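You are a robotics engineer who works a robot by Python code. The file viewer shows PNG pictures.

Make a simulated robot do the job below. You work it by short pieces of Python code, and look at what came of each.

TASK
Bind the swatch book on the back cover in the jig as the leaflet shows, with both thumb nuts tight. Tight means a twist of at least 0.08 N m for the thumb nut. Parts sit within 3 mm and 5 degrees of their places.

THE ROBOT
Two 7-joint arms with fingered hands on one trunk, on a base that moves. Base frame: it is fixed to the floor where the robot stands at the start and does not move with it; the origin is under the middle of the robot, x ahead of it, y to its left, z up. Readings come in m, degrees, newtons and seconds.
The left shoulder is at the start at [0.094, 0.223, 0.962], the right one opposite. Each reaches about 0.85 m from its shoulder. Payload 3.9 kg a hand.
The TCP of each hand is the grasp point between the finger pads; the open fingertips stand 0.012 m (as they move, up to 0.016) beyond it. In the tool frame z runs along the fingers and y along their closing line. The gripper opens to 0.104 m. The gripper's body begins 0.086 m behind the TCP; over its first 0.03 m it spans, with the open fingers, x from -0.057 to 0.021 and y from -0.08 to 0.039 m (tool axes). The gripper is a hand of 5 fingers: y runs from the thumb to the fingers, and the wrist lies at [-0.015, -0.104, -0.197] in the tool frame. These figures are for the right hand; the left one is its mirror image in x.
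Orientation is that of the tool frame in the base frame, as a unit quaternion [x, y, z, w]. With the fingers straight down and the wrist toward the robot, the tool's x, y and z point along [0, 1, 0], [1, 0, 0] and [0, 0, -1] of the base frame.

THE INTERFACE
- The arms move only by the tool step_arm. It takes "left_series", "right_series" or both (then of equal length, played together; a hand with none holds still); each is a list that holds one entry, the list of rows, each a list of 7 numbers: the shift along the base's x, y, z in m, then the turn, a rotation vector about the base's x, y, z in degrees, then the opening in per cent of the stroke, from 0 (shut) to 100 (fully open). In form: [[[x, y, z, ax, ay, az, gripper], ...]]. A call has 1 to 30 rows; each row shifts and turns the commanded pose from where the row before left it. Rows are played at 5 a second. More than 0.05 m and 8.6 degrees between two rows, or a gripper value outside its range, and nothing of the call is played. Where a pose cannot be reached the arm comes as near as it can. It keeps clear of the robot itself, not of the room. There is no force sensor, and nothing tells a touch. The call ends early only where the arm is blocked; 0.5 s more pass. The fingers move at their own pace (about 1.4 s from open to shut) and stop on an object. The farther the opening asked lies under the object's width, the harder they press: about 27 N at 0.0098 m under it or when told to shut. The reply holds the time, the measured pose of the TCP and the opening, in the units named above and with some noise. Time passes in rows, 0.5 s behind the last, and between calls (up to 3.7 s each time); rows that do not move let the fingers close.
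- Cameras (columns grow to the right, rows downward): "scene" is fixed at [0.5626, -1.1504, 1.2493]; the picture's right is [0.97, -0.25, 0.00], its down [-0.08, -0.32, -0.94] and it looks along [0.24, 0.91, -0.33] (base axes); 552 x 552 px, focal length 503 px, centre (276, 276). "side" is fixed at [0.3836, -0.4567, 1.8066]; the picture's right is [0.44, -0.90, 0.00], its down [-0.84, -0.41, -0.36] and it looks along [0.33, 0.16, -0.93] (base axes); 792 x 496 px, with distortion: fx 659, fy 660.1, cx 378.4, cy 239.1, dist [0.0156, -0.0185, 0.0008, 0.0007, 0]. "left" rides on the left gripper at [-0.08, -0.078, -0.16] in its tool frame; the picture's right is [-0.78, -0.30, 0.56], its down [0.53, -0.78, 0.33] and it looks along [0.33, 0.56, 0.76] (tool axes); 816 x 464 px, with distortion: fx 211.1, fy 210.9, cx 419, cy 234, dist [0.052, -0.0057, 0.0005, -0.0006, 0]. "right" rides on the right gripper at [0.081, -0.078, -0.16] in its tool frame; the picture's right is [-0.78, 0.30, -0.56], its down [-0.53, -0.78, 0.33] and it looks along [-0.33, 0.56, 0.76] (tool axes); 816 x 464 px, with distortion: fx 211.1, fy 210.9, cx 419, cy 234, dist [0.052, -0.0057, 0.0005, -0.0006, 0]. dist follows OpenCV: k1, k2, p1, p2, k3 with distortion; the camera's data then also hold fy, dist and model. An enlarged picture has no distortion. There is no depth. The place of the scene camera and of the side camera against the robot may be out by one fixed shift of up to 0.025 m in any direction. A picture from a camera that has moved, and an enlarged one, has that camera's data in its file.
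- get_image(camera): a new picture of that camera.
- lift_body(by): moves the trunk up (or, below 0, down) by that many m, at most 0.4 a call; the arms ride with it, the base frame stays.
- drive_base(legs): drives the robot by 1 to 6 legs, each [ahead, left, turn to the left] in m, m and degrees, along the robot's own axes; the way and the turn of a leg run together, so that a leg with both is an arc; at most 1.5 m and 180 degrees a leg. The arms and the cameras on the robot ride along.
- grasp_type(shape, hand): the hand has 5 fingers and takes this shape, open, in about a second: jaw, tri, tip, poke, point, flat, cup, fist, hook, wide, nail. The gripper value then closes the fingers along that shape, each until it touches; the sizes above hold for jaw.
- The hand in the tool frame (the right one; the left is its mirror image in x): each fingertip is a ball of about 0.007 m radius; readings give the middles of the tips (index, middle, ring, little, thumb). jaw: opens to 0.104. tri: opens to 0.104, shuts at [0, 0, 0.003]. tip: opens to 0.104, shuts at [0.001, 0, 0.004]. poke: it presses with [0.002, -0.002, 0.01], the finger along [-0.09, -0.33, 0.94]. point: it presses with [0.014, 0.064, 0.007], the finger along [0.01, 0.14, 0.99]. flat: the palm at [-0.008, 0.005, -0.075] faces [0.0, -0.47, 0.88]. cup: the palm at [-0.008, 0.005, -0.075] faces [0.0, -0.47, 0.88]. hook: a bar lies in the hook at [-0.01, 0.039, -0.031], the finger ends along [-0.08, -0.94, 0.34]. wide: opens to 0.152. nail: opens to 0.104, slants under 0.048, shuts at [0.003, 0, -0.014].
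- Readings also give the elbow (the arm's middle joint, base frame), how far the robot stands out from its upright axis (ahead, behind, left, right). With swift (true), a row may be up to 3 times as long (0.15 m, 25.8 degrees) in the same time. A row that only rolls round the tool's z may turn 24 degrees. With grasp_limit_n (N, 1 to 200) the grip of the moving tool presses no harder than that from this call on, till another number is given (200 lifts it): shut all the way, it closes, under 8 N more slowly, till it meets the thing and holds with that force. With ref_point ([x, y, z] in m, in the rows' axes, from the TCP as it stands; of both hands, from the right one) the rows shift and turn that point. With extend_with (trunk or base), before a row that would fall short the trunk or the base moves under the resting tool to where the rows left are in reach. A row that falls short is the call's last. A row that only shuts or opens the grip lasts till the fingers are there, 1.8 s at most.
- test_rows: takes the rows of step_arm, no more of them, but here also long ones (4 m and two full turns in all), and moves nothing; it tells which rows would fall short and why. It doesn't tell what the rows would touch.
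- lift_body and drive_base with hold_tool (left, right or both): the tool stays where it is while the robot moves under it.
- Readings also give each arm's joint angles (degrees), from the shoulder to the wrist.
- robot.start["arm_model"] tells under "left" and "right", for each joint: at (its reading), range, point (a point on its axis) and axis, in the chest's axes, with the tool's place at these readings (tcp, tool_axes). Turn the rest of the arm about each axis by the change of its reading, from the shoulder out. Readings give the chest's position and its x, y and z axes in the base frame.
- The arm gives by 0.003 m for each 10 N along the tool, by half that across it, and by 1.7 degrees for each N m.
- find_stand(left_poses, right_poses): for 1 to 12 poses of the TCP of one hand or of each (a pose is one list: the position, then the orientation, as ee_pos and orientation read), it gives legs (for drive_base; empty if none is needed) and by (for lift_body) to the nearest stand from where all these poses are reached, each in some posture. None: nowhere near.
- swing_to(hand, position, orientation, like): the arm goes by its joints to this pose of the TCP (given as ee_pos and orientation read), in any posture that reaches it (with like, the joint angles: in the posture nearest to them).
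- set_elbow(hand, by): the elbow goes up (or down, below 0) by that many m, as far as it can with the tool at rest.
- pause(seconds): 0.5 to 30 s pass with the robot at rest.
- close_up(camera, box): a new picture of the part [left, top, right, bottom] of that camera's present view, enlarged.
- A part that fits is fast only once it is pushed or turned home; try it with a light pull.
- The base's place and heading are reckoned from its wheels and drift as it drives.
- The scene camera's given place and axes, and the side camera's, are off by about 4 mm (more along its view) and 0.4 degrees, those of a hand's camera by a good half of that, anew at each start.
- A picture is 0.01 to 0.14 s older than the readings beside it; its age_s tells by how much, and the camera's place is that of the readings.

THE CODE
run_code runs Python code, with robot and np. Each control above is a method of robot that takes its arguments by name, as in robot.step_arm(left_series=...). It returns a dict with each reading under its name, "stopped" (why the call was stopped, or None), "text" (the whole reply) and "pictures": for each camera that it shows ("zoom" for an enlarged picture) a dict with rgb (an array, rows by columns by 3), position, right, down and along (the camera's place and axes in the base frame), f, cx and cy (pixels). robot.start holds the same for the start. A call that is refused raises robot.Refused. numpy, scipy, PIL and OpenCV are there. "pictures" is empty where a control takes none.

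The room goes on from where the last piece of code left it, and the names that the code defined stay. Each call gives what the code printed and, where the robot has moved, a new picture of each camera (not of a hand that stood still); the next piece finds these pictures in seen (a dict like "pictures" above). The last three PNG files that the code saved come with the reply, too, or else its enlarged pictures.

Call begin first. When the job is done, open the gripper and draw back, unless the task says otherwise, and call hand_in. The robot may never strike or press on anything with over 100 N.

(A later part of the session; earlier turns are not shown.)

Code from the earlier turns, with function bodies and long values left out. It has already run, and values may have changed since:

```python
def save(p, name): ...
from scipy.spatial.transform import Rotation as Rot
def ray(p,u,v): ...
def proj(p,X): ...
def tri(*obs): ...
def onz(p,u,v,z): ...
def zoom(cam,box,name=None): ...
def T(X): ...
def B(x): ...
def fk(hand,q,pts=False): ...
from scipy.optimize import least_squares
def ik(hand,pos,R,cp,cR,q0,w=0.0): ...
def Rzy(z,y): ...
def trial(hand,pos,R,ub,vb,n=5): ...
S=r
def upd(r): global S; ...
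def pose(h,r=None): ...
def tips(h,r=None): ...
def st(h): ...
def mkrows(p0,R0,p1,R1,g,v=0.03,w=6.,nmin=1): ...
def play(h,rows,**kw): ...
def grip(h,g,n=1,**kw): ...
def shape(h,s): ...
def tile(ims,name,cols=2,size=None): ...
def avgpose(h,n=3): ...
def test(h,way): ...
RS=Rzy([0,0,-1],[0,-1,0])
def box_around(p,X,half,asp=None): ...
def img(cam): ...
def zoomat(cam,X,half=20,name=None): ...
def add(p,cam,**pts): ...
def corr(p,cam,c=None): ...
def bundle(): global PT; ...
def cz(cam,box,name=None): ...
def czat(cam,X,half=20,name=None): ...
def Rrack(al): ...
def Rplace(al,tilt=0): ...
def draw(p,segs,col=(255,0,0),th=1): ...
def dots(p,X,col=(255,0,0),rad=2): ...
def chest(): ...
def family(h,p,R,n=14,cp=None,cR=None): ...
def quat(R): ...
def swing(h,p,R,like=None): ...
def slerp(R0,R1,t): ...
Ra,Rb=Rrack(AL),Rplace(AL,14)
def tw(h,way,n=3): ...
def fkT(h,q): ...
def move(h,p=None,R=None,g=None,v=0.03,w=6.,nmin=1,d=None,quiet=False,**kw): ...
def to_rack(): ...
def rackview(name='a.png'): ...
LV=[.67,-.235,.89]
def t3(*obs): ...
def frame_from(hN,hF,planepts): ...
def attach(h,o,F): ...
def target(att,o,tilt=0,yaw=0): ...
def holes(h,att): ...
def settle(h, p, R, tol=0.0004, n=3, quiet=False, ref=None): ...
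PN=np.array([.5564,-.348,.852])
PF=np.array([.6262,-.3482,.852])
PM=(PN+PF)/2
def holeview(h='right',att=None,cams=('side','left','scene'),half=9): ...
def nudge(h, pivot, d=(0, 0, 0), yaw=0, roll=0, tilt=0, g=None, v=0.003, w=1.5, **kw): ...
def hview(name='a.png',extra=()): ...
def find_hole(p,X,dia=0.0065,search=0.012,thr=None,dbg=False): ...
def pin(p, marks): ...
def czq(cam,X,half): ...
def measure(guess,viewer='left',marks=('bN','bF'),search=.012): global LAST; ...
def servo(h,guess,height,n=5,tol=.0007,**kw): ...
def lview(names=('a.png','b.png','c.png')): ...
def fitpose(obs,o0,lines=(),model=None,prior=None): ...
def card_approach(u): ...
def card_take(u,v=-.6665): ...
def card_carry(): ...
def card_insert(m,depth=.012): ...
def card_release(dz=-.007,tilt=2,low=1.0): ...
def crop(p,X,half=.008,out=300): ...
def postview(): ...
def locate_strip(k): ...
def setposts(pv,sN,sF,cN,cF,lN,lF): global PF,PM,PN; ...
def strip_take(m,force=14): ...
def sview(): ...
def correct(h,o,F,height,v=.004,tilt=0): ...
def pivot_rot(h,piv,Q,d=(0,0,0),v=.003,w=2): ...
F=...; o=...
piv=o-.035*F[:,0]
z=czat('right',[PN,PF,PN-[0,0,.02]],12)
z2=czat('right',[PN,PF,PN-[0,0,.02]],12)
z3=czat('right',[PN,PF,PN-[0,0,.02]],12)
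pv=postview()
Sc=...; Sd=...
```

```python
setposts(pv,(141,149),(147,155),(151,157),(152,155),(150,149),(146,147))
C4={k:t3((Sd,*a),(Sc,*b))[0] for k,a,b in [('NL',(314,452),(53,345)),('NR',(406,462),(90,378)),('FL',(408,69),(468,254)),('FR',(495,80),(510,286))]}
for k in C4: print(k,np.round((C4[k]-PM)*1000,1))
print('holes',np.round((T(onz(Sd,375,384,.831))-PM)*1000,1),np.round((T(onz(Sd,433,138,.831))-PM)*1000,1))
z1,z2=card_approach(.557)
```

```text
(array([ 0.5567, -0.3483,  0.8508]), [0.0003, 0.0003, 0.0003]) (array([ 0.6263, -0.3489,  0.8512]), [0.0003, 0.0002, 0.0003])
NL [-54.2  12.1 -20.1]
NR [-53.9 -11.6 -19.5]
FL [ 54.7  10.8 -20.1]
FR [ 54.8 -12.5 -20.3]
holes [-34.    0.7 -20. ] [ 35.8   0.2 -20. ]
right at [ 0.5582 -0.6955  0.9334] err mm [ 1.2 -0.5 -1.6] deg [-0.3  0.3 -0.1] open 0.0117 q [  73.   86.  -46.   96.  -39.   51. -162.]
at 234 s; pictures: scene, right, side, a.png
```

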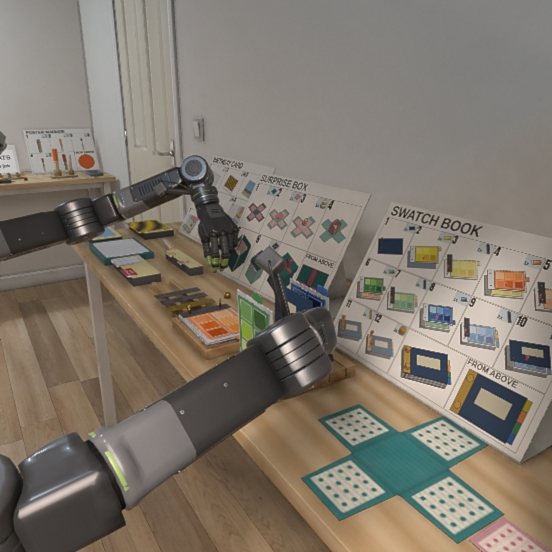

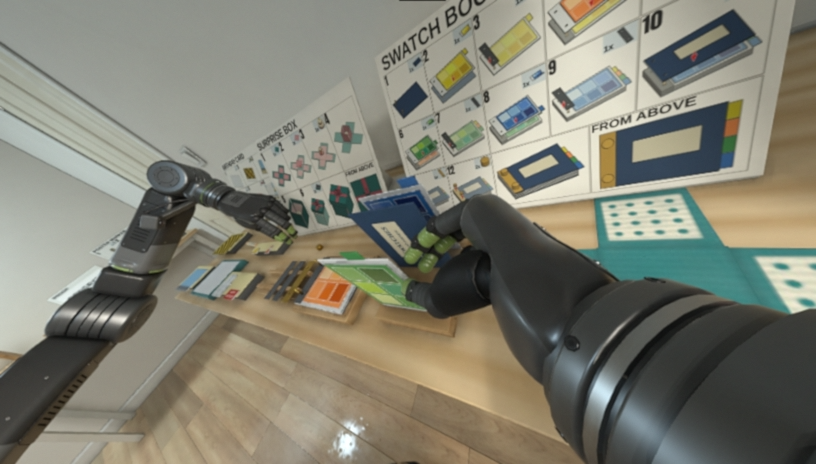

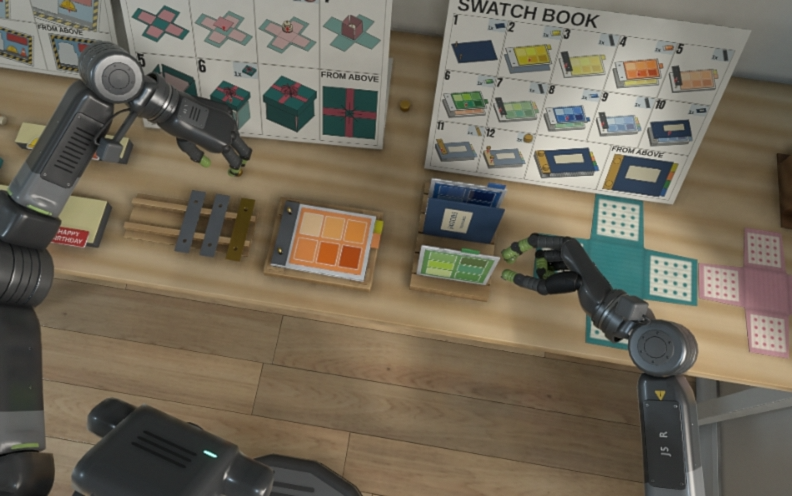

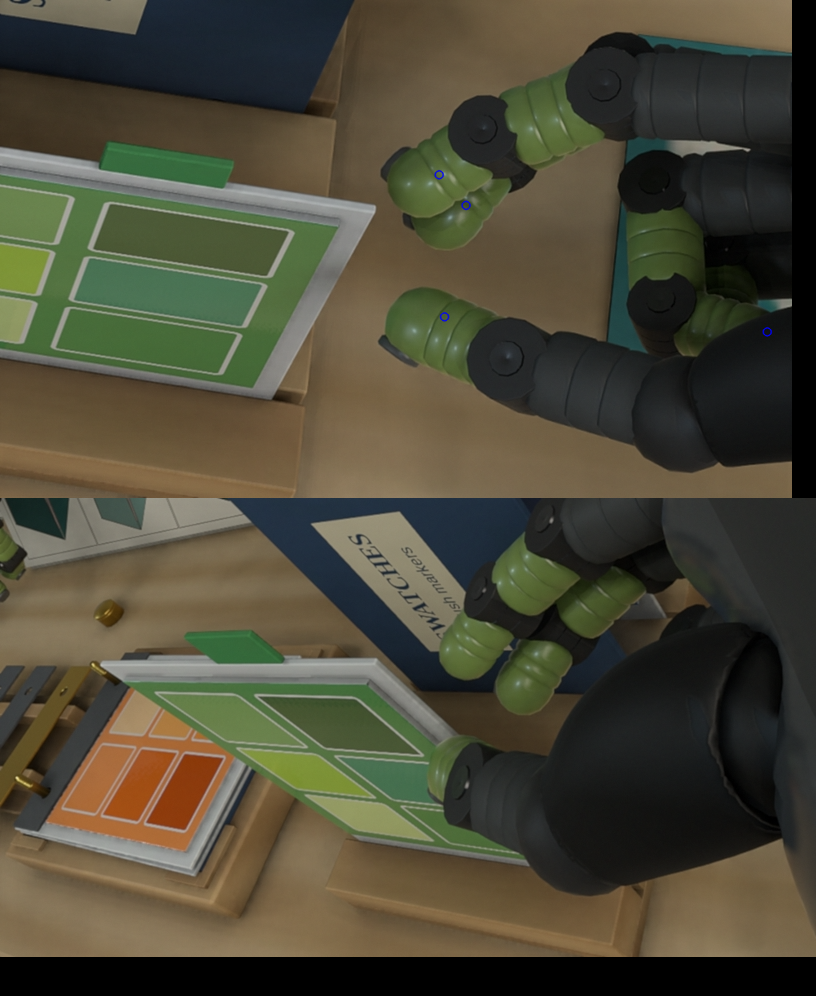

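```python
SW=.0117; SL=.0544
MODEL=dict(hN=(-.0349,0,0),hF=(.0349,0,0),NL=(-SL,SW,0),NR=(-SL,-SW,0),FL=(SL,SW,0),FR=(SL,-SW,0))
tw('right',[([.557,-.666,.93],Ra),([.557,-.666,1.11],Ra),([.58,-.50,1.11],Ra),([.56,-.47,1.05],slerp(Ra,Rb,.5)),([.55,-.46,.95],Rb),([.55,-.46,.865],Rb)])
card_take(.557)
m=card_carry()
if m: g=card_insert(m,.011)
```

```text
every row is in reach
right at [ 0.5573 -0.6661  0.9302] err mm [0.3 0.4 0.2] deg [-0.3  0.3 -0.1] open 0.0117 q [  73.   85.  -46.  100.  -42.   46. -158.]
0.0 [[0.0094, 0.0068, 0.0041], [-0.0062, 0.0079, 0.0027], [-0.0252, -0.0071, -0.0623], [-0.0361, -0.0072, -0.0687], [0.0014, -0.005, 0.0039]]
right at [ 0.5516 -0.4576  0.9031] err mm [ 1.9  0.5 -2. ] deg [0.  0.  0.3] open 0.0002 q [ 100.   41.  -66.  135. -125.   97.   55.]
[[0.008, 0.0066, 0.004], [-0.009, 0.0063, 0.0032], [-0.0247, -0.0038, -0.0659], [-0.0372, -0.0053, -0.0717], [-0.0003, -0.0078, 0.0025]]
  N [-2.4  0.3 27.3] F [-2.7  3.3 22. ] len 69.6 res [0.0001, 0.0002]
  N [-2.5  0.3 27.2] F [-2.8  3.3 22.1] len 69.5 res [0.0003, 0.0003]
  N [ 1.7 -0.4  3.1] F [ 1.5 -1.3  2.6] len 69.5 res [0.0002, 0.0003]
  N [ 1.6 -1.1  2.7] F [ 1.4 -1.6  5.5] len 69.5 res [0.0001, 0.0005]
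  N [ 0.5  0.1 -2.7] F [ 0.5  0.4 -1.1] len 69.6 res [0.0001, 0.0002]
  N [-0.1 -0.5 -2.5] F [-0.3  0.2 -1.8] len 69.5 res [0.0001, 0.0002]
  N [-2.7  1.9  9.1] F [-2.4  0.2  1.4] len 70.3 res [0.0005, 0.0004]
servo False
at 256 s; pictures: scene, right, side, a.png, b.png, c.png
```

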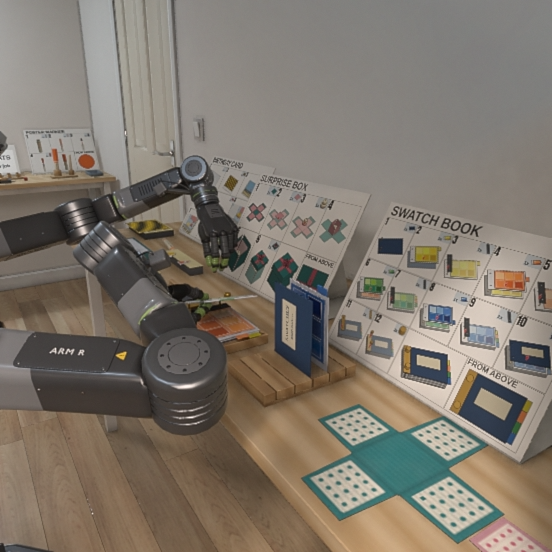

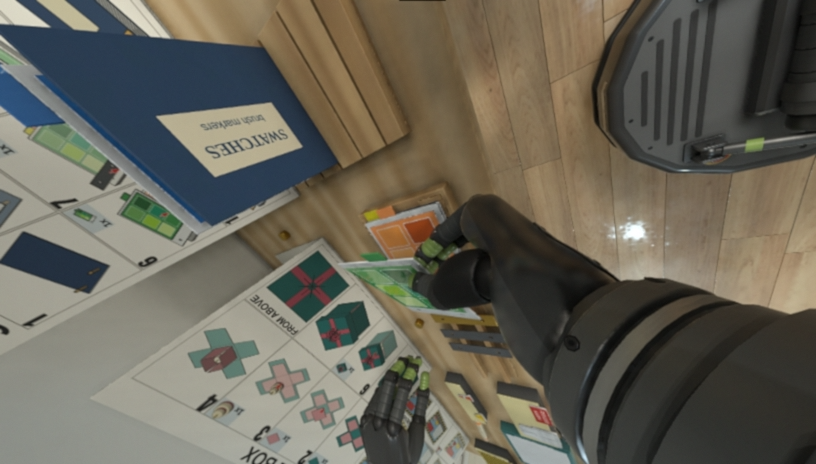

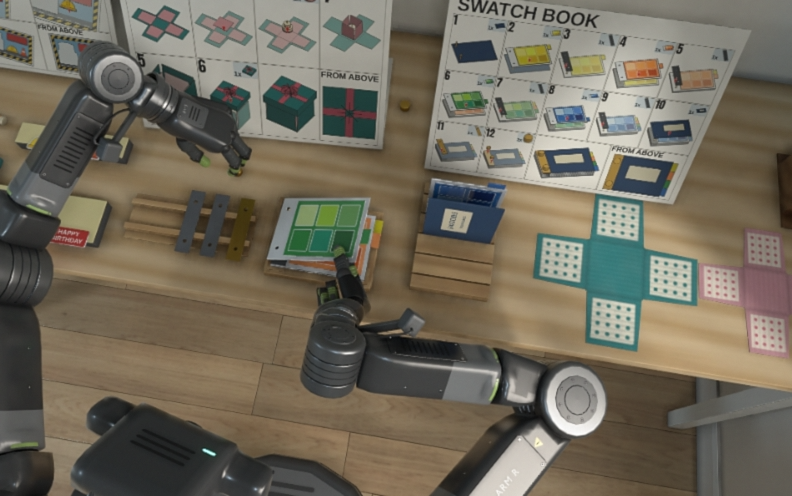

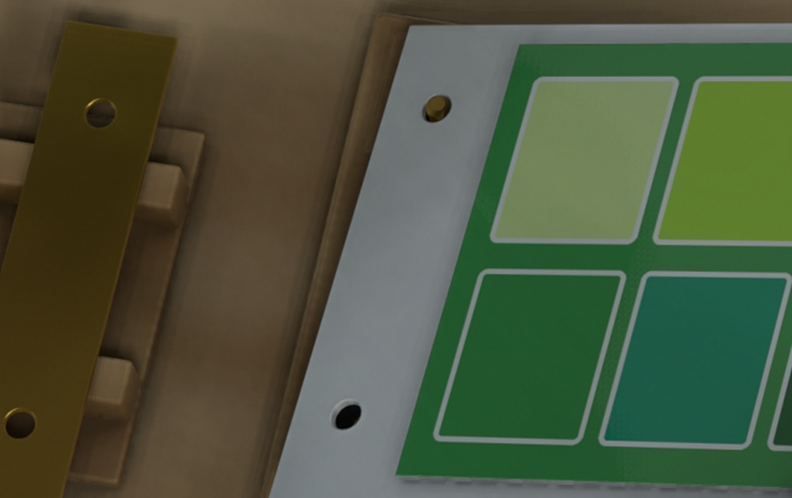

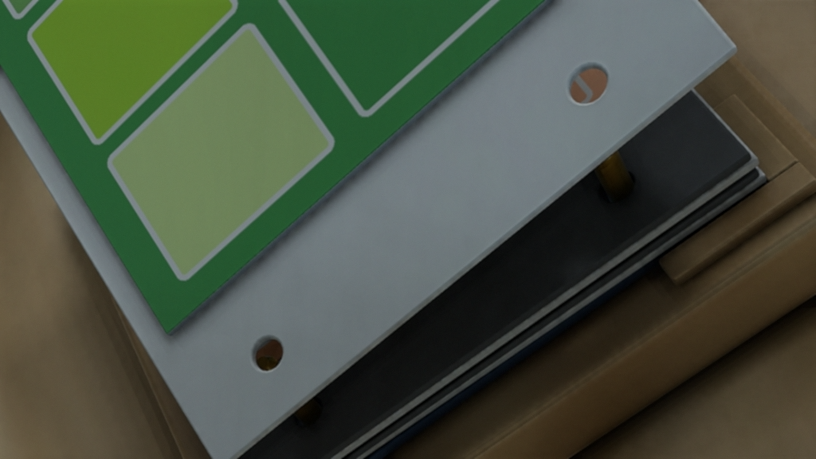

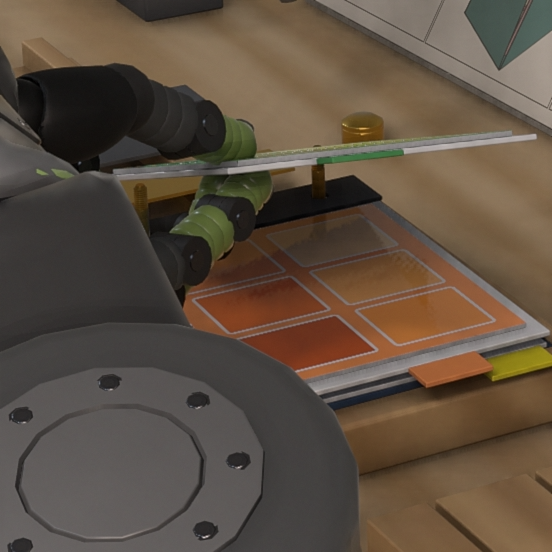

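```python
def servo(h,guess,height,n=5,tol=.0007,slope=15,**kw):
    for i in range(n):
        m=measure(guess,**kw)
        if m is None: return None
        hn,hf=m; o=(hn+hf)/2; d=PM+[0,0,height]-o; ex=hf-hn
        yaw=np.degrees(np.arctan2((PF-PN)[1],(PF-PN)[0])-np.arctan2(ex[1],ex[0])); roll=np.degrees(np.arctan2(ex[2],ex[0]))
        err=max(abs(d[0]),abs((hn-PN)[1]),abs((hf-PF)[1]))
        p,_=pose(h); sl=np.degrees(np.arctan2(p[2]-o[2],o[1]-p[1])); print('     slope %.1f'%sl)
        if err<tol and d[2]>-.002 and abs(roll)<2.5: return m
        if err<.0012 and max((hn-PN)[2],(hf-PF)[2])<-.0005: return m
        if i==n-1: break
        nudge(h,o,d=d,yaw=yaw,roll=roll if abs(roll)>.8 else 0,tilt=(slope-sl) if abs(slope-sl)>2.5 else 0,v=.006,w=3,quiet=True)
        guess=(PN+[0,0,height],PF+[0,0,height])
    return False
def card_insert(m,zend=-.008):
    g=servo('right',m,.0045,n=7,tol=.0007)
    print('servo',g,S['right_fingertips'])
    if g:
        move('right',d=[0,0,zend-((g[0]+g[1])/2-PM)[2]],v=.003)
        hview()
    else:
        save(LAST[0],'a.png');save(LAST[1],'b.png')
    cz('scene',[165,275,260,365],'c.png')
    return g
move('right',d=[0,0,.004],v=.004)
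g=card_insert((PN+[-.002,.002,.012],PF+[-.002,0,.005]))
```

```text
right at [ 0.5481 -0.4544  0.9014] err mm [ 1.9  1.9 -1.5] deg [ 0.  -0.1  0. ] open 0.0 q [ 102.   38.  -67.  134. -124.  100.   59.]
  N [-7.6  4.5 24.1] F [-8.2  6.6 12.9] len 69.9 res [0.0, 0.0]
     slope 16.0
hole not found [491.1502  22.2023] None
servo None [[0.0086, 0.0062, 0.0035], [-0.0124, 0.0037, 0.0016], [-0.0247, -0.0038, -0.0659], [-0.0372, -0.0053, -0.0717], [0.0025, -0.0059, 0.0033]]
at 258 s; pictures: scene, right, side, a.png, b.png, c.png
```

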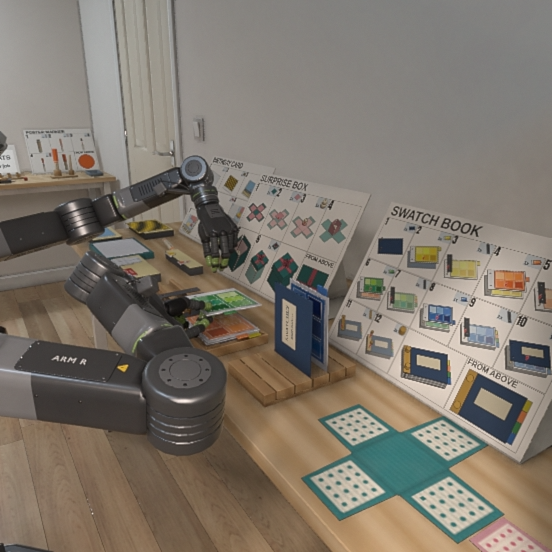

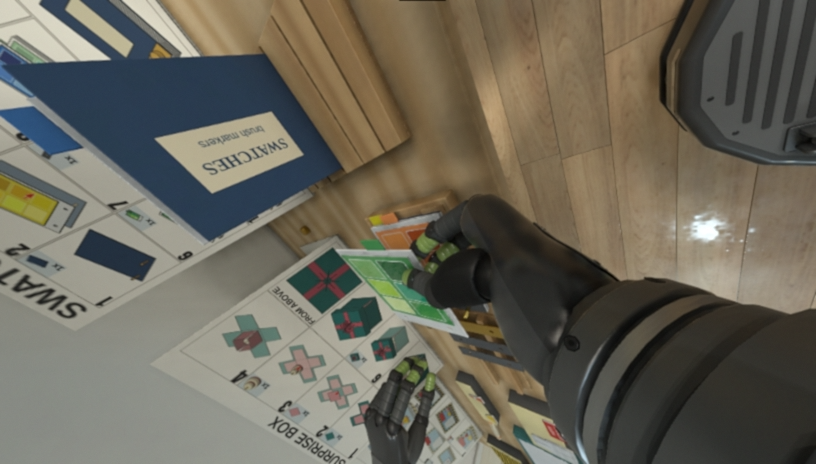

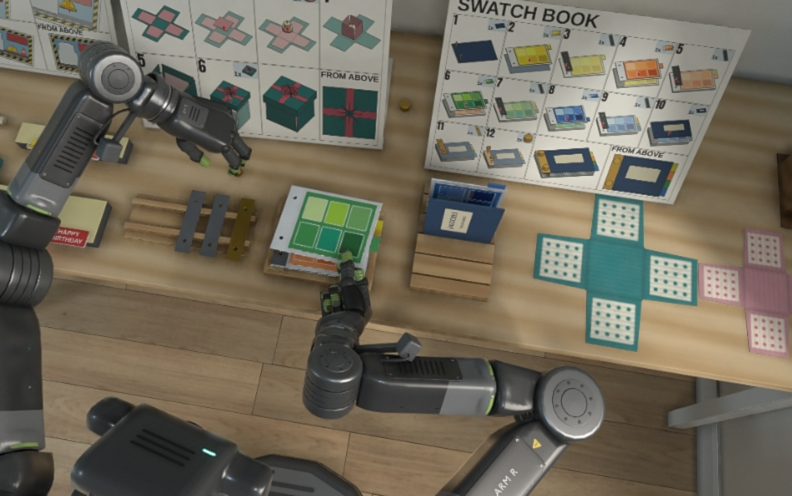

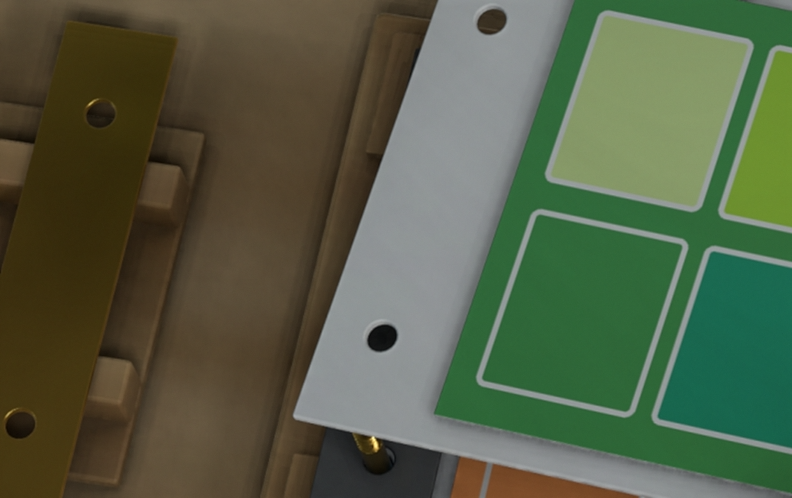

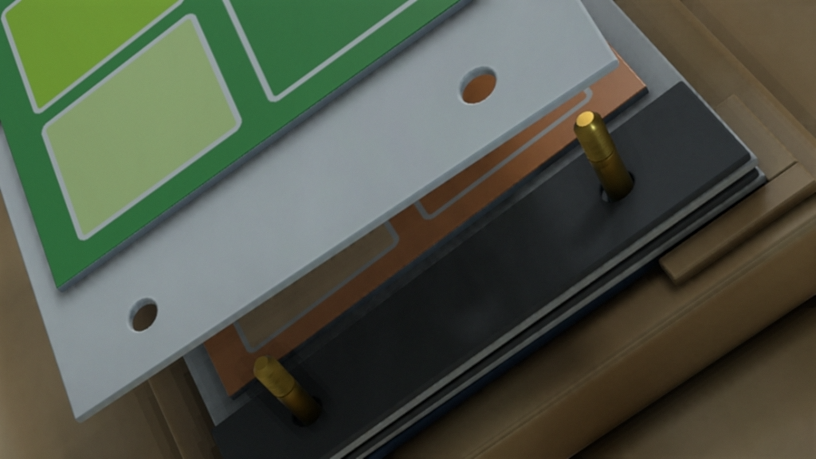

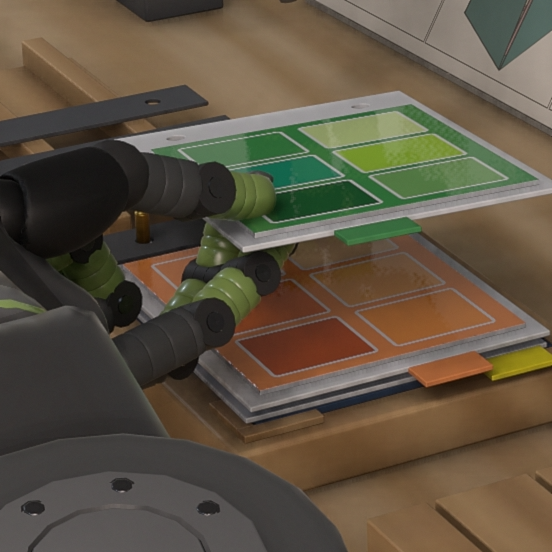

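```python
gN=t3((LAST[0],381,336),(LAST[1],478,85))[0]; gF=t3((LAST[0],491,21),(LAST[1],143,315))[0]
print(gN-PN,gF-PF,S['right_fingertips'])
def measure(guess,viewer='left',marks=('bN','bF'),search=.014):
    gN,gF=guess
    zs=czq('side',[gN,gF],13); zl=czq(viewer,[gN,gF],20)
    if marks:
        zm=pin(czq(viewer,[PT[m] for m in marks],14),marks)
        if 'shift' in zm: zl=dict(zl); zl['position']=zl['position']+zm['shift'][0]*zl['right']+zm['shift'][1]*zl['down']
    out=[];res=[]
    global LAST; LAST=(zs,zl)
    for g in (gN,gF):
        a=find_hole(zs,g,search=search); b=find_hole(zl,g,search=search)
        if a is None or b is None: a=find_hole(zs,g,search=.028); b=find_hole(zl,g,search=.028)
        if a is None or b is None: print('hole not found',a,b); return None
        X,e=t3((zs,*a),(zl,*b)); out.append(X);res.append(e[0])
    L=np.linalg.norm(out[1]-out[0])
    print('  N',np.round((out[0]-PN)*1000,1),'F',np.round((out[1]-PF)*1000,1),'len %.1f'%(L*1000),'res',res)
    if abs(L-.07)>.003 or max(res)>.002: print('bad measurement'); return None
    return out
for i in range(3):
    m=measure((gN,gF))
    if m: gN,gF=m
    upd(robot.pause(seconds=.5)); print(S['clock'],S['right_fingertips'][:2],S['right_fingertips'][4])
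```

```text
[ 0.0115 -0.0035  0.0191] [ 0.0112 -0.0103  0.0185] [[0.0086, 0.0062, 0.0035], [-0.0124, 0.0037, 0.0016], [-0.0247, -0.0038, -0.0659], [-0.0372, -0.0053, -0.0717], [0.0025, -0.0059, 0.0033]]
  N [11.4 -3.7 18.7] F [ 11.1 -10.5  18.4] len 69.8 res [0.0001, 0.0]
258.4 [[0.012, 0.0053, 0.0031], [-0.0067, 0.0063, 0.0023]] [0.0031, -0.0068, 0.0029]
  N [17.  -8.8  5.3] F [ 16.1 -17.7  10.5] len 69.6 res [0.0002, 0.0004]
259.0 [[0.012, 0.0053, 0.0031], [-0.0087, 0.0057, 0.0036]] [0.0031, -0.0068, 0.0029]
  N [17.  -8.4  5.7] F [ 16.1 -16.9  12.1] len 69.6 res [0.0002, 0.0003]
259.6 [[0.012, 0.0053, 0.0031], [-0.0087, 0.0057, 0.0036]] [0.0031, -0.0068, 0.0029]
at 260 s; pictures: scene, side, 517_zoom.png, 518_zoom.png, 519_zoom.png
```

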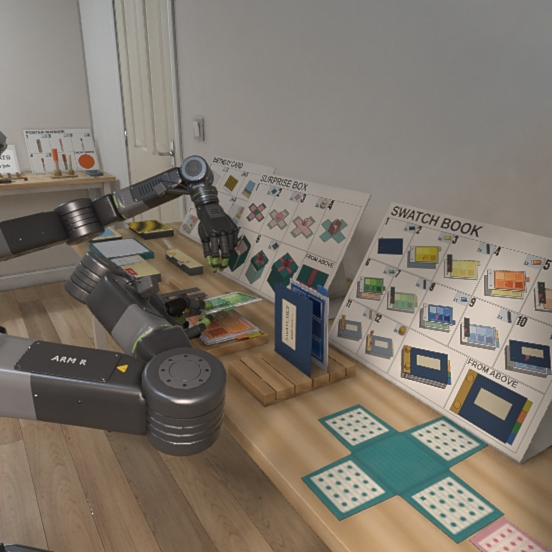

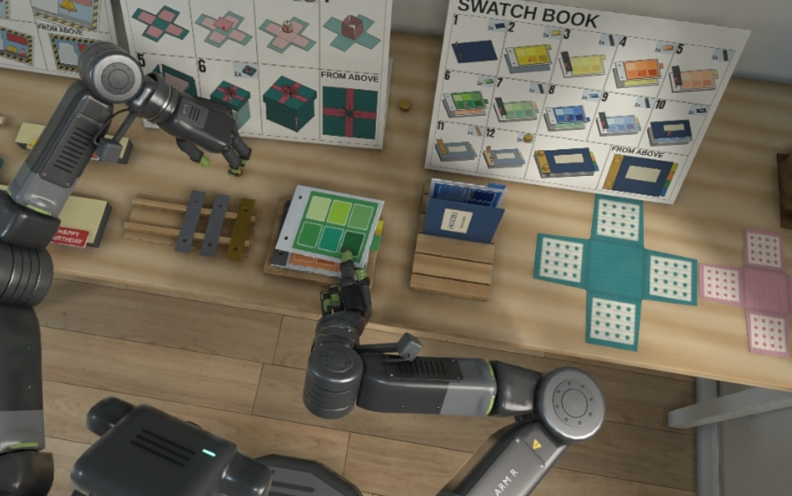

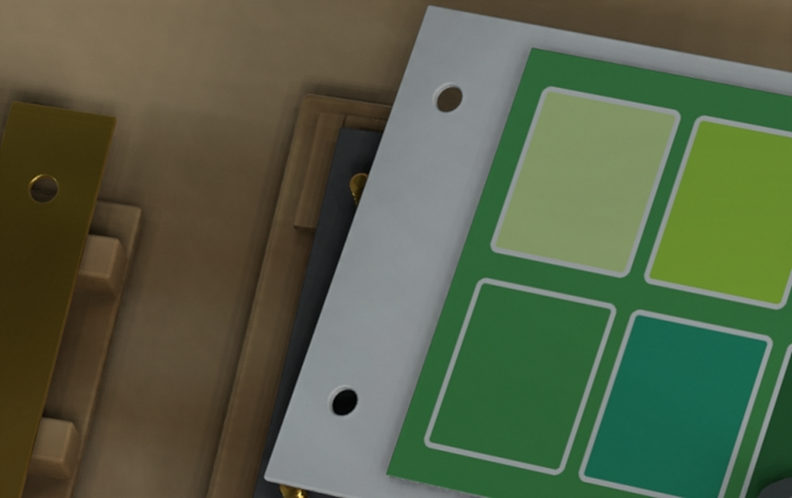

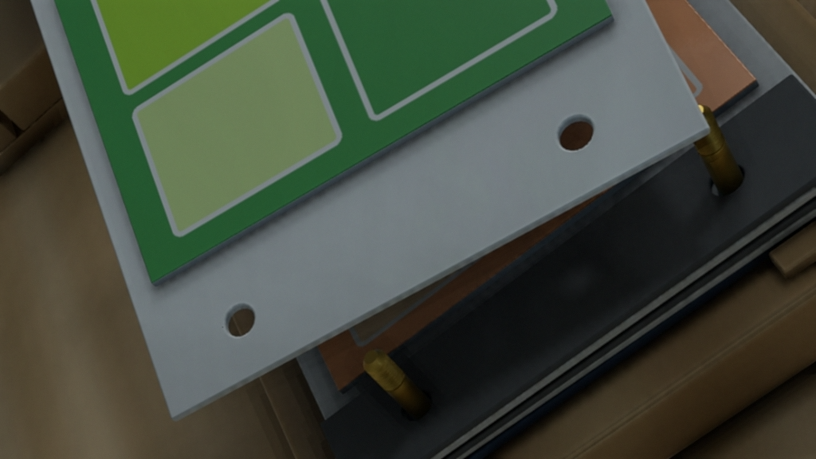

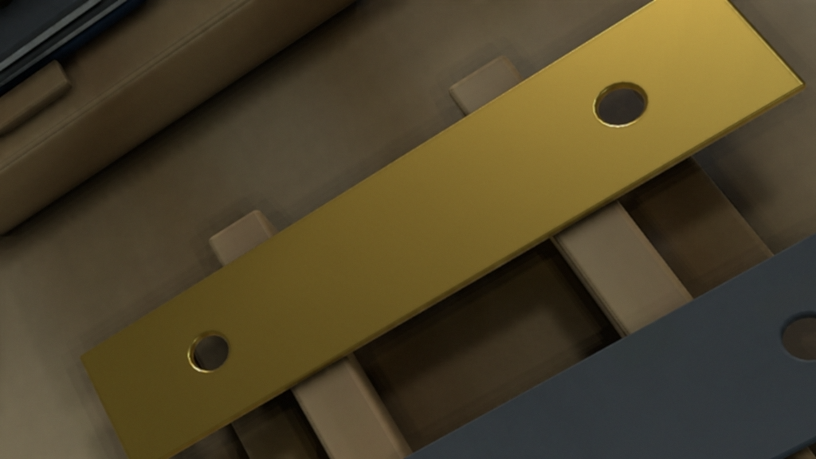

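```python
o=(gN+gF)/2; ex=gF-gN
yaw=np.degrees(np.arctan2((PF-PN)[1],(PF-PN)[0])-np.arctan2(ex[1],ex[0])); roll=np.degrees(np.arctan2(ex[2],ex[0]))
move('right',d=[0,0,.006],v=.006,quiet=True); o=o+[0,0,.006]
nudge('right',o,d=PM+[0,0,.012]-o,yaw=yaw,roll=roll,v=.006,w=3)
g=card_insert((PN+[0,0,.012],PF+[0,0,.012]))
```

```text
right at [ 0.5469 -0.4537  0.8907] err mm [ 2.2  1.  -0.3] deg [ 0.2  0.1 -0.1] open 0.0 q [  99.   43.  -69.  138. -129.   93.   55.]
  N [2.3 0.2 2.9] F [2.2 0.4 9.7] len 70.0 res [0.0014, 0.0015]
     slope 17.6
hole not found [369.2935 429.5592] None
servo None [[0.006, 0.0033, 0.0032], [-0.0039, 0.0084, 0.004], [-0.0247, -0.0038, -0.0659], [-0.0372, -0.0053, -0.0717], [-0.0067, -0.0051, 0.0027]]
at 263 s; pictures: scene, right, side, a.png, b.png, c.png
```

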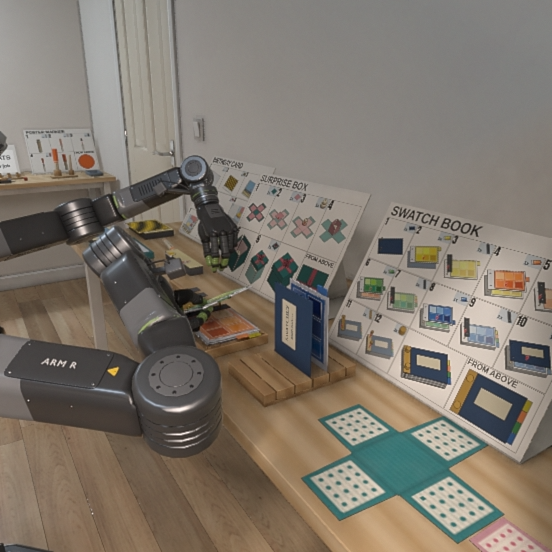

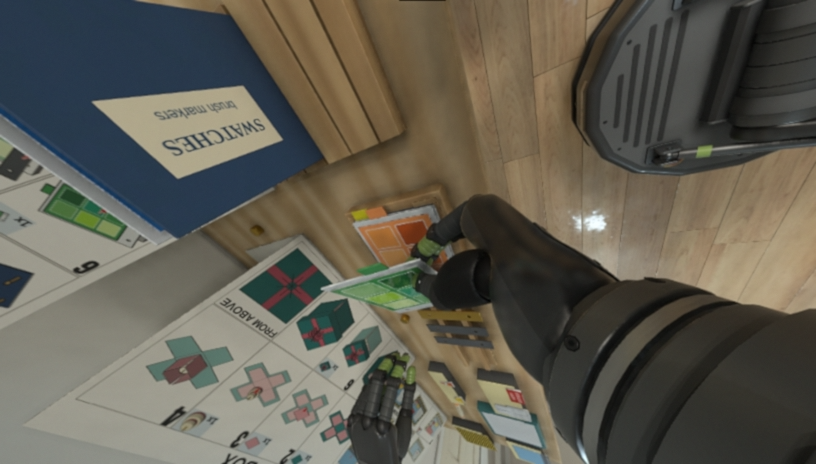

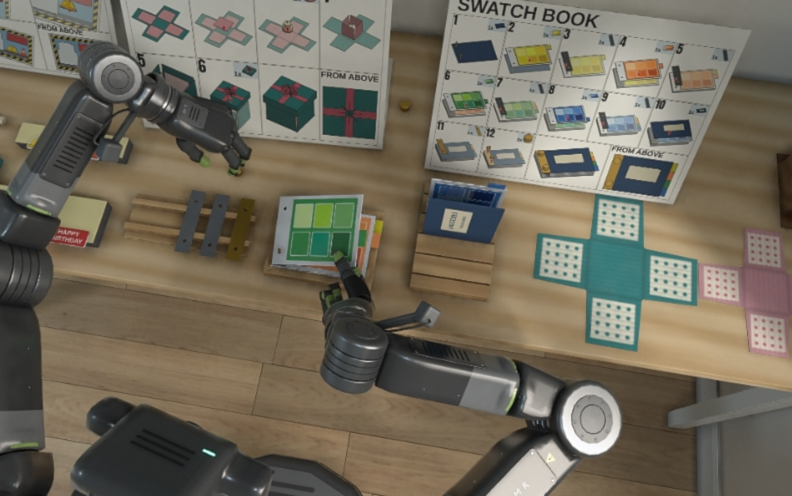

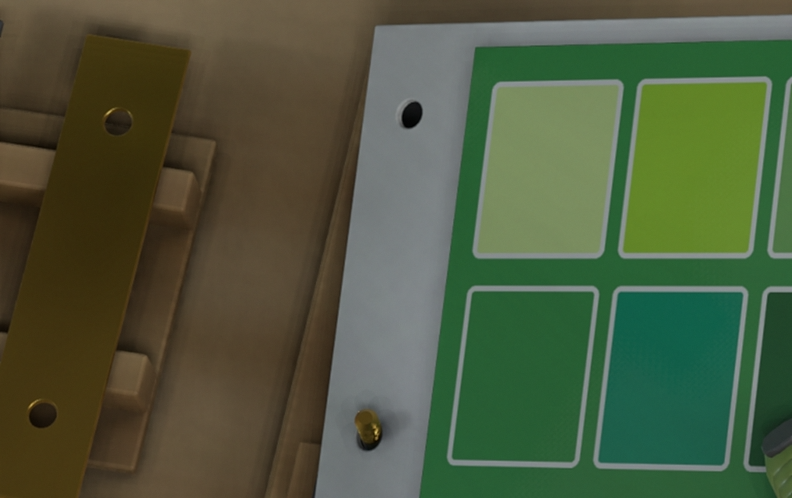

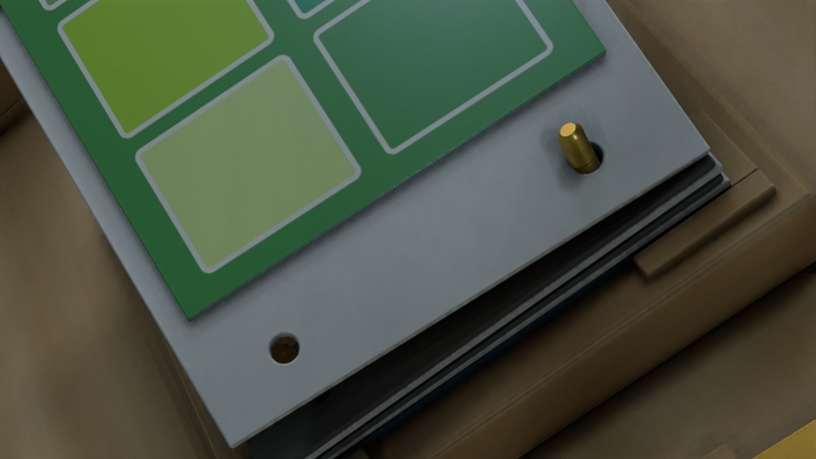

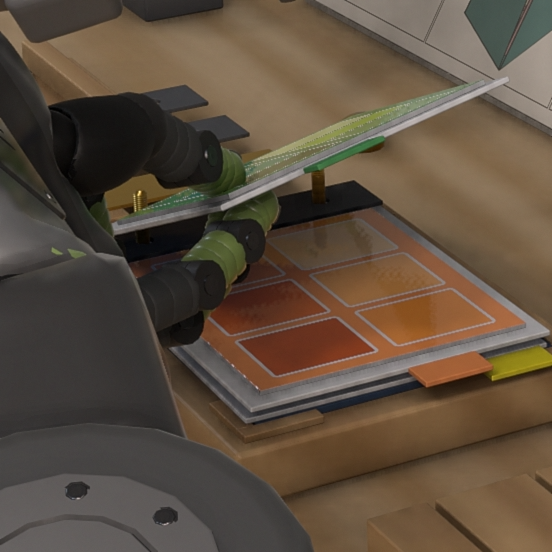

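```python
gN=t3((LAST[0],369,437),(LAST[1],587,157))[0]; gF=t3((LAST[0],410,114),(LAST[1],284,348))[0]
print(gN-PN,gF-PF); st('right')
def meas_one(g,viewer='left',marks=('bN','bF')):
    zs=czq('side',[PN,PF],13); zl=czq(viewer,[PN,PF,PN-[0,0,.01]],20)
    zm=pin(czq(viewer,[PT[m] for m in marks],14),marks)
    if 'shift' in zm: zl=dict(zl); zl['position']=zl['position']+zm['shift'][0]*zl['right']+zm['shift'][1]*zl['down']
    global LAST; LAST=(zs,zl)
    a=find_hole(zs,g,search=.012); b=find_hole(zl,g,search=.012)
    if a is None or b is None: print('not found',a,b); return None
    X,e=t3((zs,*a),(zl,*b)); print('   hole',np.round((X-PF)*1000,1),e); return X
for i in range(4):
    X=meas_one(gF)
    if X is None: break
    gF=X
    if X[2]<PF[2]-.001: break
    yaw=np.degrees(-(X[1]-PF[1])/.07)
    if abs(yaw)<.8 and i>0: nudge('right',gN,roll=3,w=2)
    else: nudge('right',gN,yaw=yaw,tilt=-3 if i==0 else 0,roll=1,w=2.5)
    gF=np.array([X[0],PF[1],X[2]])
    print(S['right_fingertips'])
hview(); cz('scene',[165,275,260,365],'c.png');
```

```text
[-0.0019  0.0002 -0.0089] [-0.003   0.0048  0.0037]
right p [ 0.5481 -0.4547  0.8881] z [ 0.8849  0.4222 -0.1965] y [-0.1191 -0.2029 -0.9719] open 0.0 q [98.7, 43.5, -65.4, 134.5, -120.8, 91.8, 54.0] elb [ 0.3611 -0.7909  0.9341]
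   hole [-3.   4.5  3.5] [0.0002, 0.0002]
right at [ 0.5419 -0.4567  0.8822] err mm [ 2.5  1.3 -1.6] deg [ 0.2  0.1 -0. ] open 0.0 q [  97.   43.  -65.  136. -122.   93.   60.]
[[0.004, 0.0049, 0.0031], [-0.008, 0.0093, 0.0038], [-0.0247, -0.0038, -0.0659], [-0.0372, -0.0053, -0.0717], [-0.0067, -0.0051, 0.0027]]
   hole [-2.7  0.2  2.3] [0.0002, 0.0002]
right at [ 0.5434 -0.4571  0.8845] err mm [ 1.9  0.9 -0.1] deg [ 0.2 -0.1  0.1] open 0.0 q [ 100.   43.  -65.  134. -118.   93.   59.]
[[0.0052, 0.0045, 0.0027], [-0.0083, 0.0091, 0.0034], [-0.0247, -0.0038, -0.0659], [-0.0372, -0.0053, -0.0717], [-0.0057, -0.0051, 0.0016]]
   hole [-2.5  0.8  1.3] [0.0002, 0.0002]
right at [ 0.5468 -0.4578  0.8838] err mm [ 3.   0.2 -1.4] deg [ 0.  -0.   0.2] open 0.0 q [ 100.   42.  -64.  131. -114.   94.   58.]
[[0.0081, 0.0053, 0.002], [-0.0083, 0.0091, 0.0034], [-0.0247, -0.0038, -0.0659], [-0.0372, -0.0053, -0.0717], [-0.0036, -0.0052, 0.0026]]
   hole [-1.9  0.8 -0.3] [0.0001, 0.0001]
right at [ 0.5468 -0.4573  0.8845] err mm [ 0.7  0.6 -1.3] deg [ 0.1 -0.2  0.2] open 0.0 q [ 101.   42.  -64.  129. -110.   94.   57.]
[[0.0087, 0.0078, 0.0038], [-0.01, -0.0085, -0.0059], [-0.0247, -0.0038, -0.0659], [-0.0372, -0.0053, -0.0717], [0.019, 0.0033, -0.0018]]
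at 267 s; pictures: scene, right, side, a.png, b.png, c.png
```

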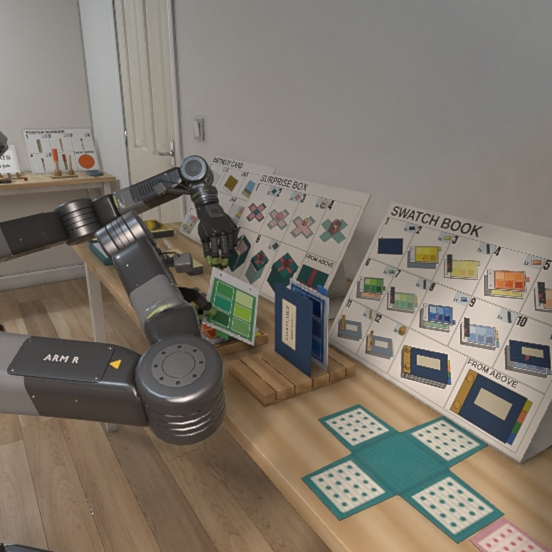

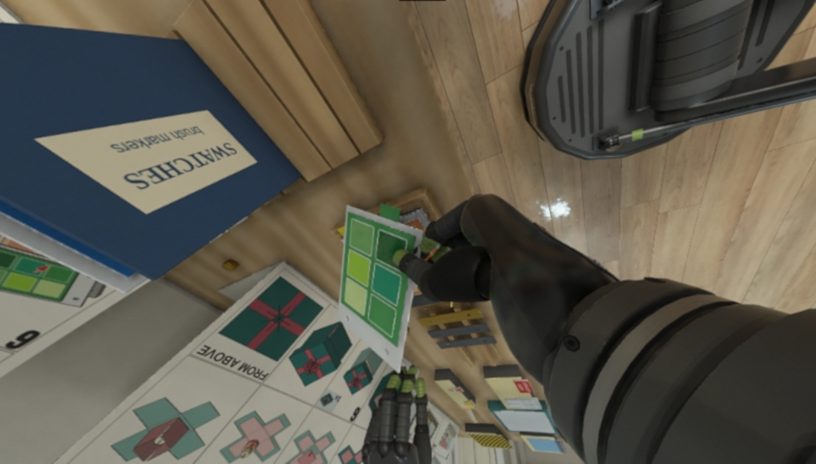

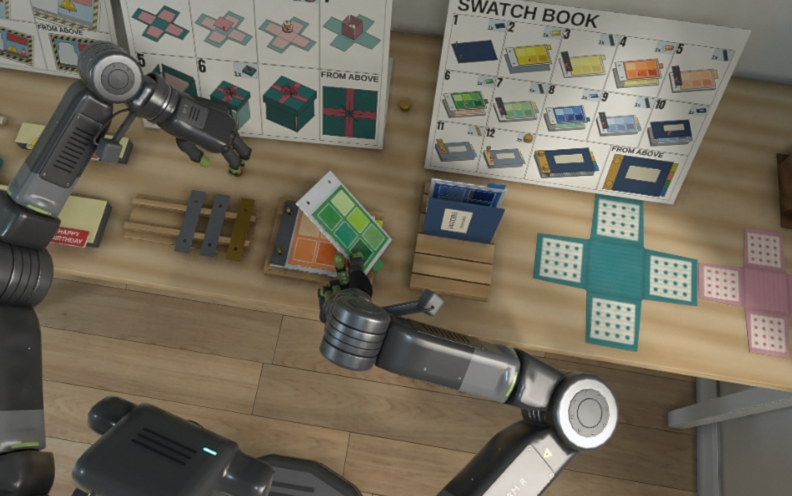

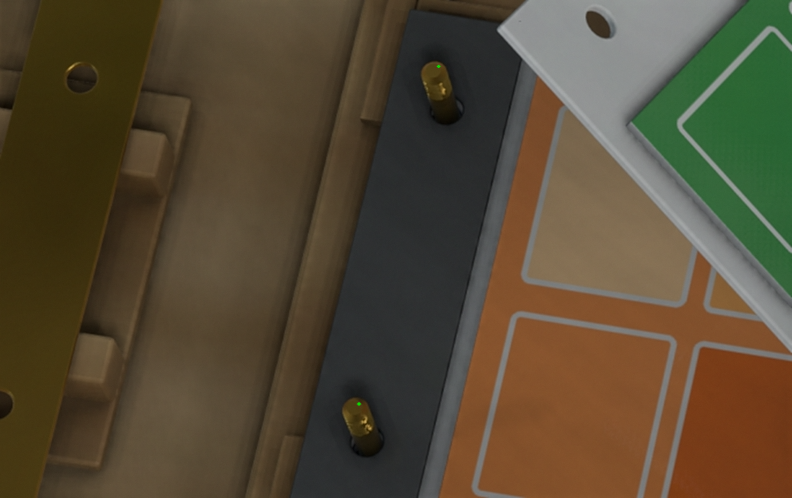

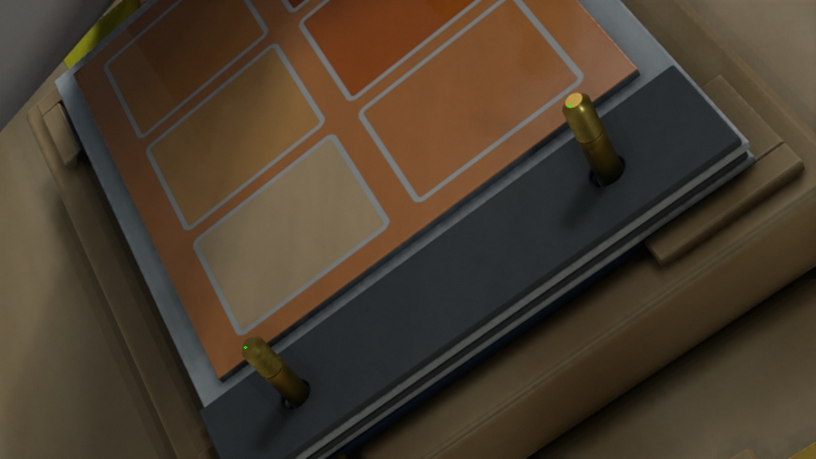

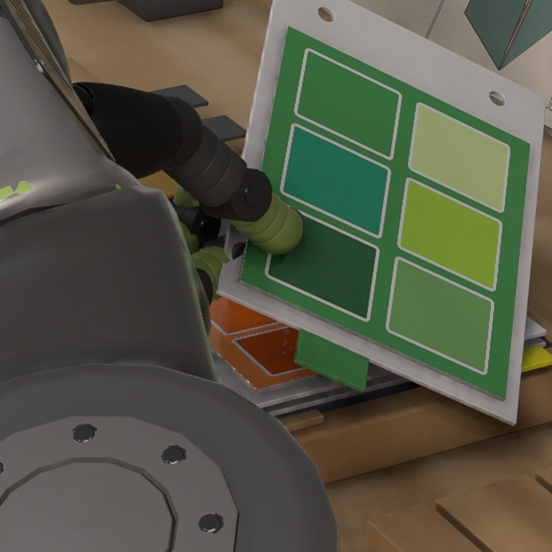

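```python
REG2=[[.52,-.36,.86],[.68,-.36,.98],[.52,-.53,.84],[.68,-.53,.86],[.56,-.36,.98]]
za=czat('side',REG2,5,'a.png'); zb=czat('scene',REG2,5,'b.png'); zc=czat('right',REG2,5,'c.png')
st('right'); print(S['clock'],S['right_fingertips'])
```

```text
right p [ 0.5468 -0.4573  0.8845] z [ 0.8659  0.3776 -0.3282] y [-0.2923 -0.1506 -0.9444] open 0.0 q [101.1, 41.7, -63.5, 129.1, -110.0, 94.2, 57.2] elb [ 0.3681 -0.7844  0.9443]
267.0 [[0.0087, 0.0078, 0.0038], [-0.01, -0.0085, -0.0059], [-0.0247, -0.0038, -0.0659], [-0.0372, -0.0053, -0.0717], [0.019, 0.0033, -0.0018]]
at 267 s; pictures: a.png, b.png, c.png
```

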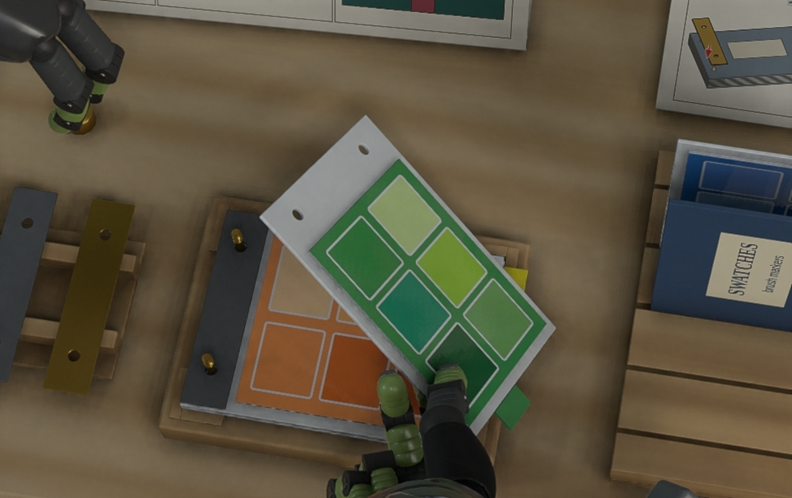

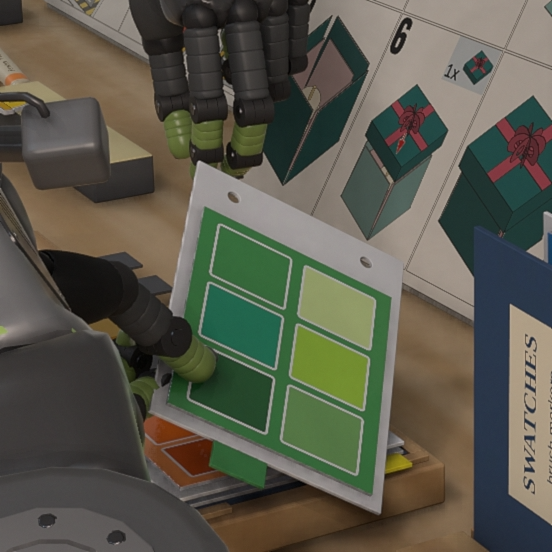

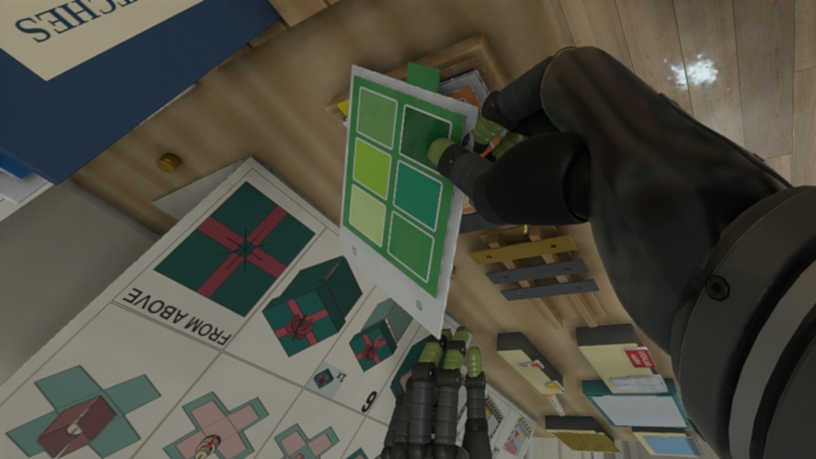

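```python
CARD=dict(hN=(-.0349,0,0),hF=(.0349,0,0),NL=(-.0547,.012,0),FL=(.0547,.012,0),NR=(-.0547,-.137,0),FR=(.0547,-.137,0))
def fitcard(obs,o0,rv0):
    def f(x):
        F=Rot.from_rotvec(x[3:]).as_matrix(); res=[]
        for p,k,uv,*w in obs:
            X=B(x[:3]+F@np.array(CARD[k])); s=((X-p['position'])@p['along'])/p['f']*1000
            res+=list((proj(p,X)[0]-np.array(uv))*s*(w[0] if w else 1))
        return np.array(res)
    s=least_squares(f,np.r_[o0,rv0],x_scale=.001); F=Rot.from_rotvec(s.x[3:]).as_matrix(); o=s.x[:3]
    print('res',np.round(s.fun,1)); 
    for k in CARD: print(k,o+F@np.array(CARD[k]))
    print(F); return o,F
o,F=fitcard([(za,'NL',(261,217)),(za,'FL',(366,116)),(za,'FR',(555,327)),(za,'hN',(298,215)),(za,'hF',(363,149)),
 (zb,'NL',(198,162)),(zb,'FL',(403,266)),(zb,'FR',(380,512)),(zb,'NR',(148,412)),(zb,'hN',(234,197)),(zb,'hF',(365,262))],[.6,-.42,.94],[.7,0,-.5])
print('tips in card frame',(tips('right')-o)@F)
```

```text
res [-0.5 -0.4 -0.4 -0.4  0.5  0.7 -0.3  0.1  0.2  0.5 -0.1 -0.5  0.3 -1.3  0.3  1.1  0.5 -0.4 -0.4  0.5  0.2  0.7]
hN [ 0.611  -0.3903  0.9184]
hF [ 0.6674 -0.4094  0.882 ]
NL [ 0.6012 -0.3758  0.9336]
FL [ 0.6896 -0.4058  0.8765]
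NR [ 0.524  -0.4879  0.8729]
FR [ 0.6124 -0.5179  0.8159]
[[ 0.808   0.5178  0.281 ]
 [-0.2739  0.7524 -0.5991]
 [-0.5216  0.4071  0.7498]]
tips in card frame [[-0.0406 -0.1044 -0.0037]
 [-0.0635 -0.0908 -0.0027]
 [-0.1165 -0.1229 -0.0022]
 [-0.1285 -0.1196 -0.0083]
 [-0.0404 -0.1096  0.0077]]
at 267 s; pictures: none, as the robot has not moved
```

```python
ex,ey,n=F.T
Rh=Rzy(-.866*ey+.5*ex,n); ph=o+F@[-.015,-.002,-.001]
print(ph,Rh)
tw('left',[([.63,-.28,.97],slerp(RS,Rh,.6)),(ph-Rh[:,2]*.045,Rh),(ph,Rh),(ph+[0,0,.06],Rh)])
move('left',[.63,-.28,.97],slerp(RS,Rh,.6),g=28)
move('left',ph-Rh[:,2]*.04,Rh,v=.02)
def cardpts(o,F): return [o+F@np.array(CARD[k]) for k in CARD]
za=czat('side',REG2,5); zb=czat('scene',REG2,5); zc=czat('left',cardpts(o,F),15)
for z_,nm in zip((za,zb,zc),('a.png','b.png','c.png')): save(dots(dots(z_,cardpts(o,F),rad=3),[ph],(0,0,255),3),nm)
print(S['right_fingertips'])
```

```text
[ 0.6258 -0.3966  0.9064] [[ 0.9587  0.281  -0.0444]
 [ 0.139  -0.5991 -0.7885]
 [-0.2482  0.7498 -0.6134]]
every row is in reach
left at [ 0.6291 -0.2801  0.9686] err mm [-0.9 -0.1 -1.4] deg [-0.1  0.1  0.2] open 0.0282 q [ 99.  32. -50.  71. 122. -76. -39.]
left at [ 0.6269 -0.3648  0.9292] err mm [-0.6  0.3 -1.8] deg [-0.3  0.   0.1] open 0.0282 q [ 82.  29. -46.  81. 126. -51. -41.]
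[[0.01, 0.0101, 0.0051], [-0.0104, -0.0068, -0.0026], [-0.0247, -0.0038, -0.0659], [-0.0372, -0.0053, -0.0717], [-0.0003, 0.0016, 0.0004]]
at 271 s; pictures: scene, left, side, a.png, b.png, c.png
```

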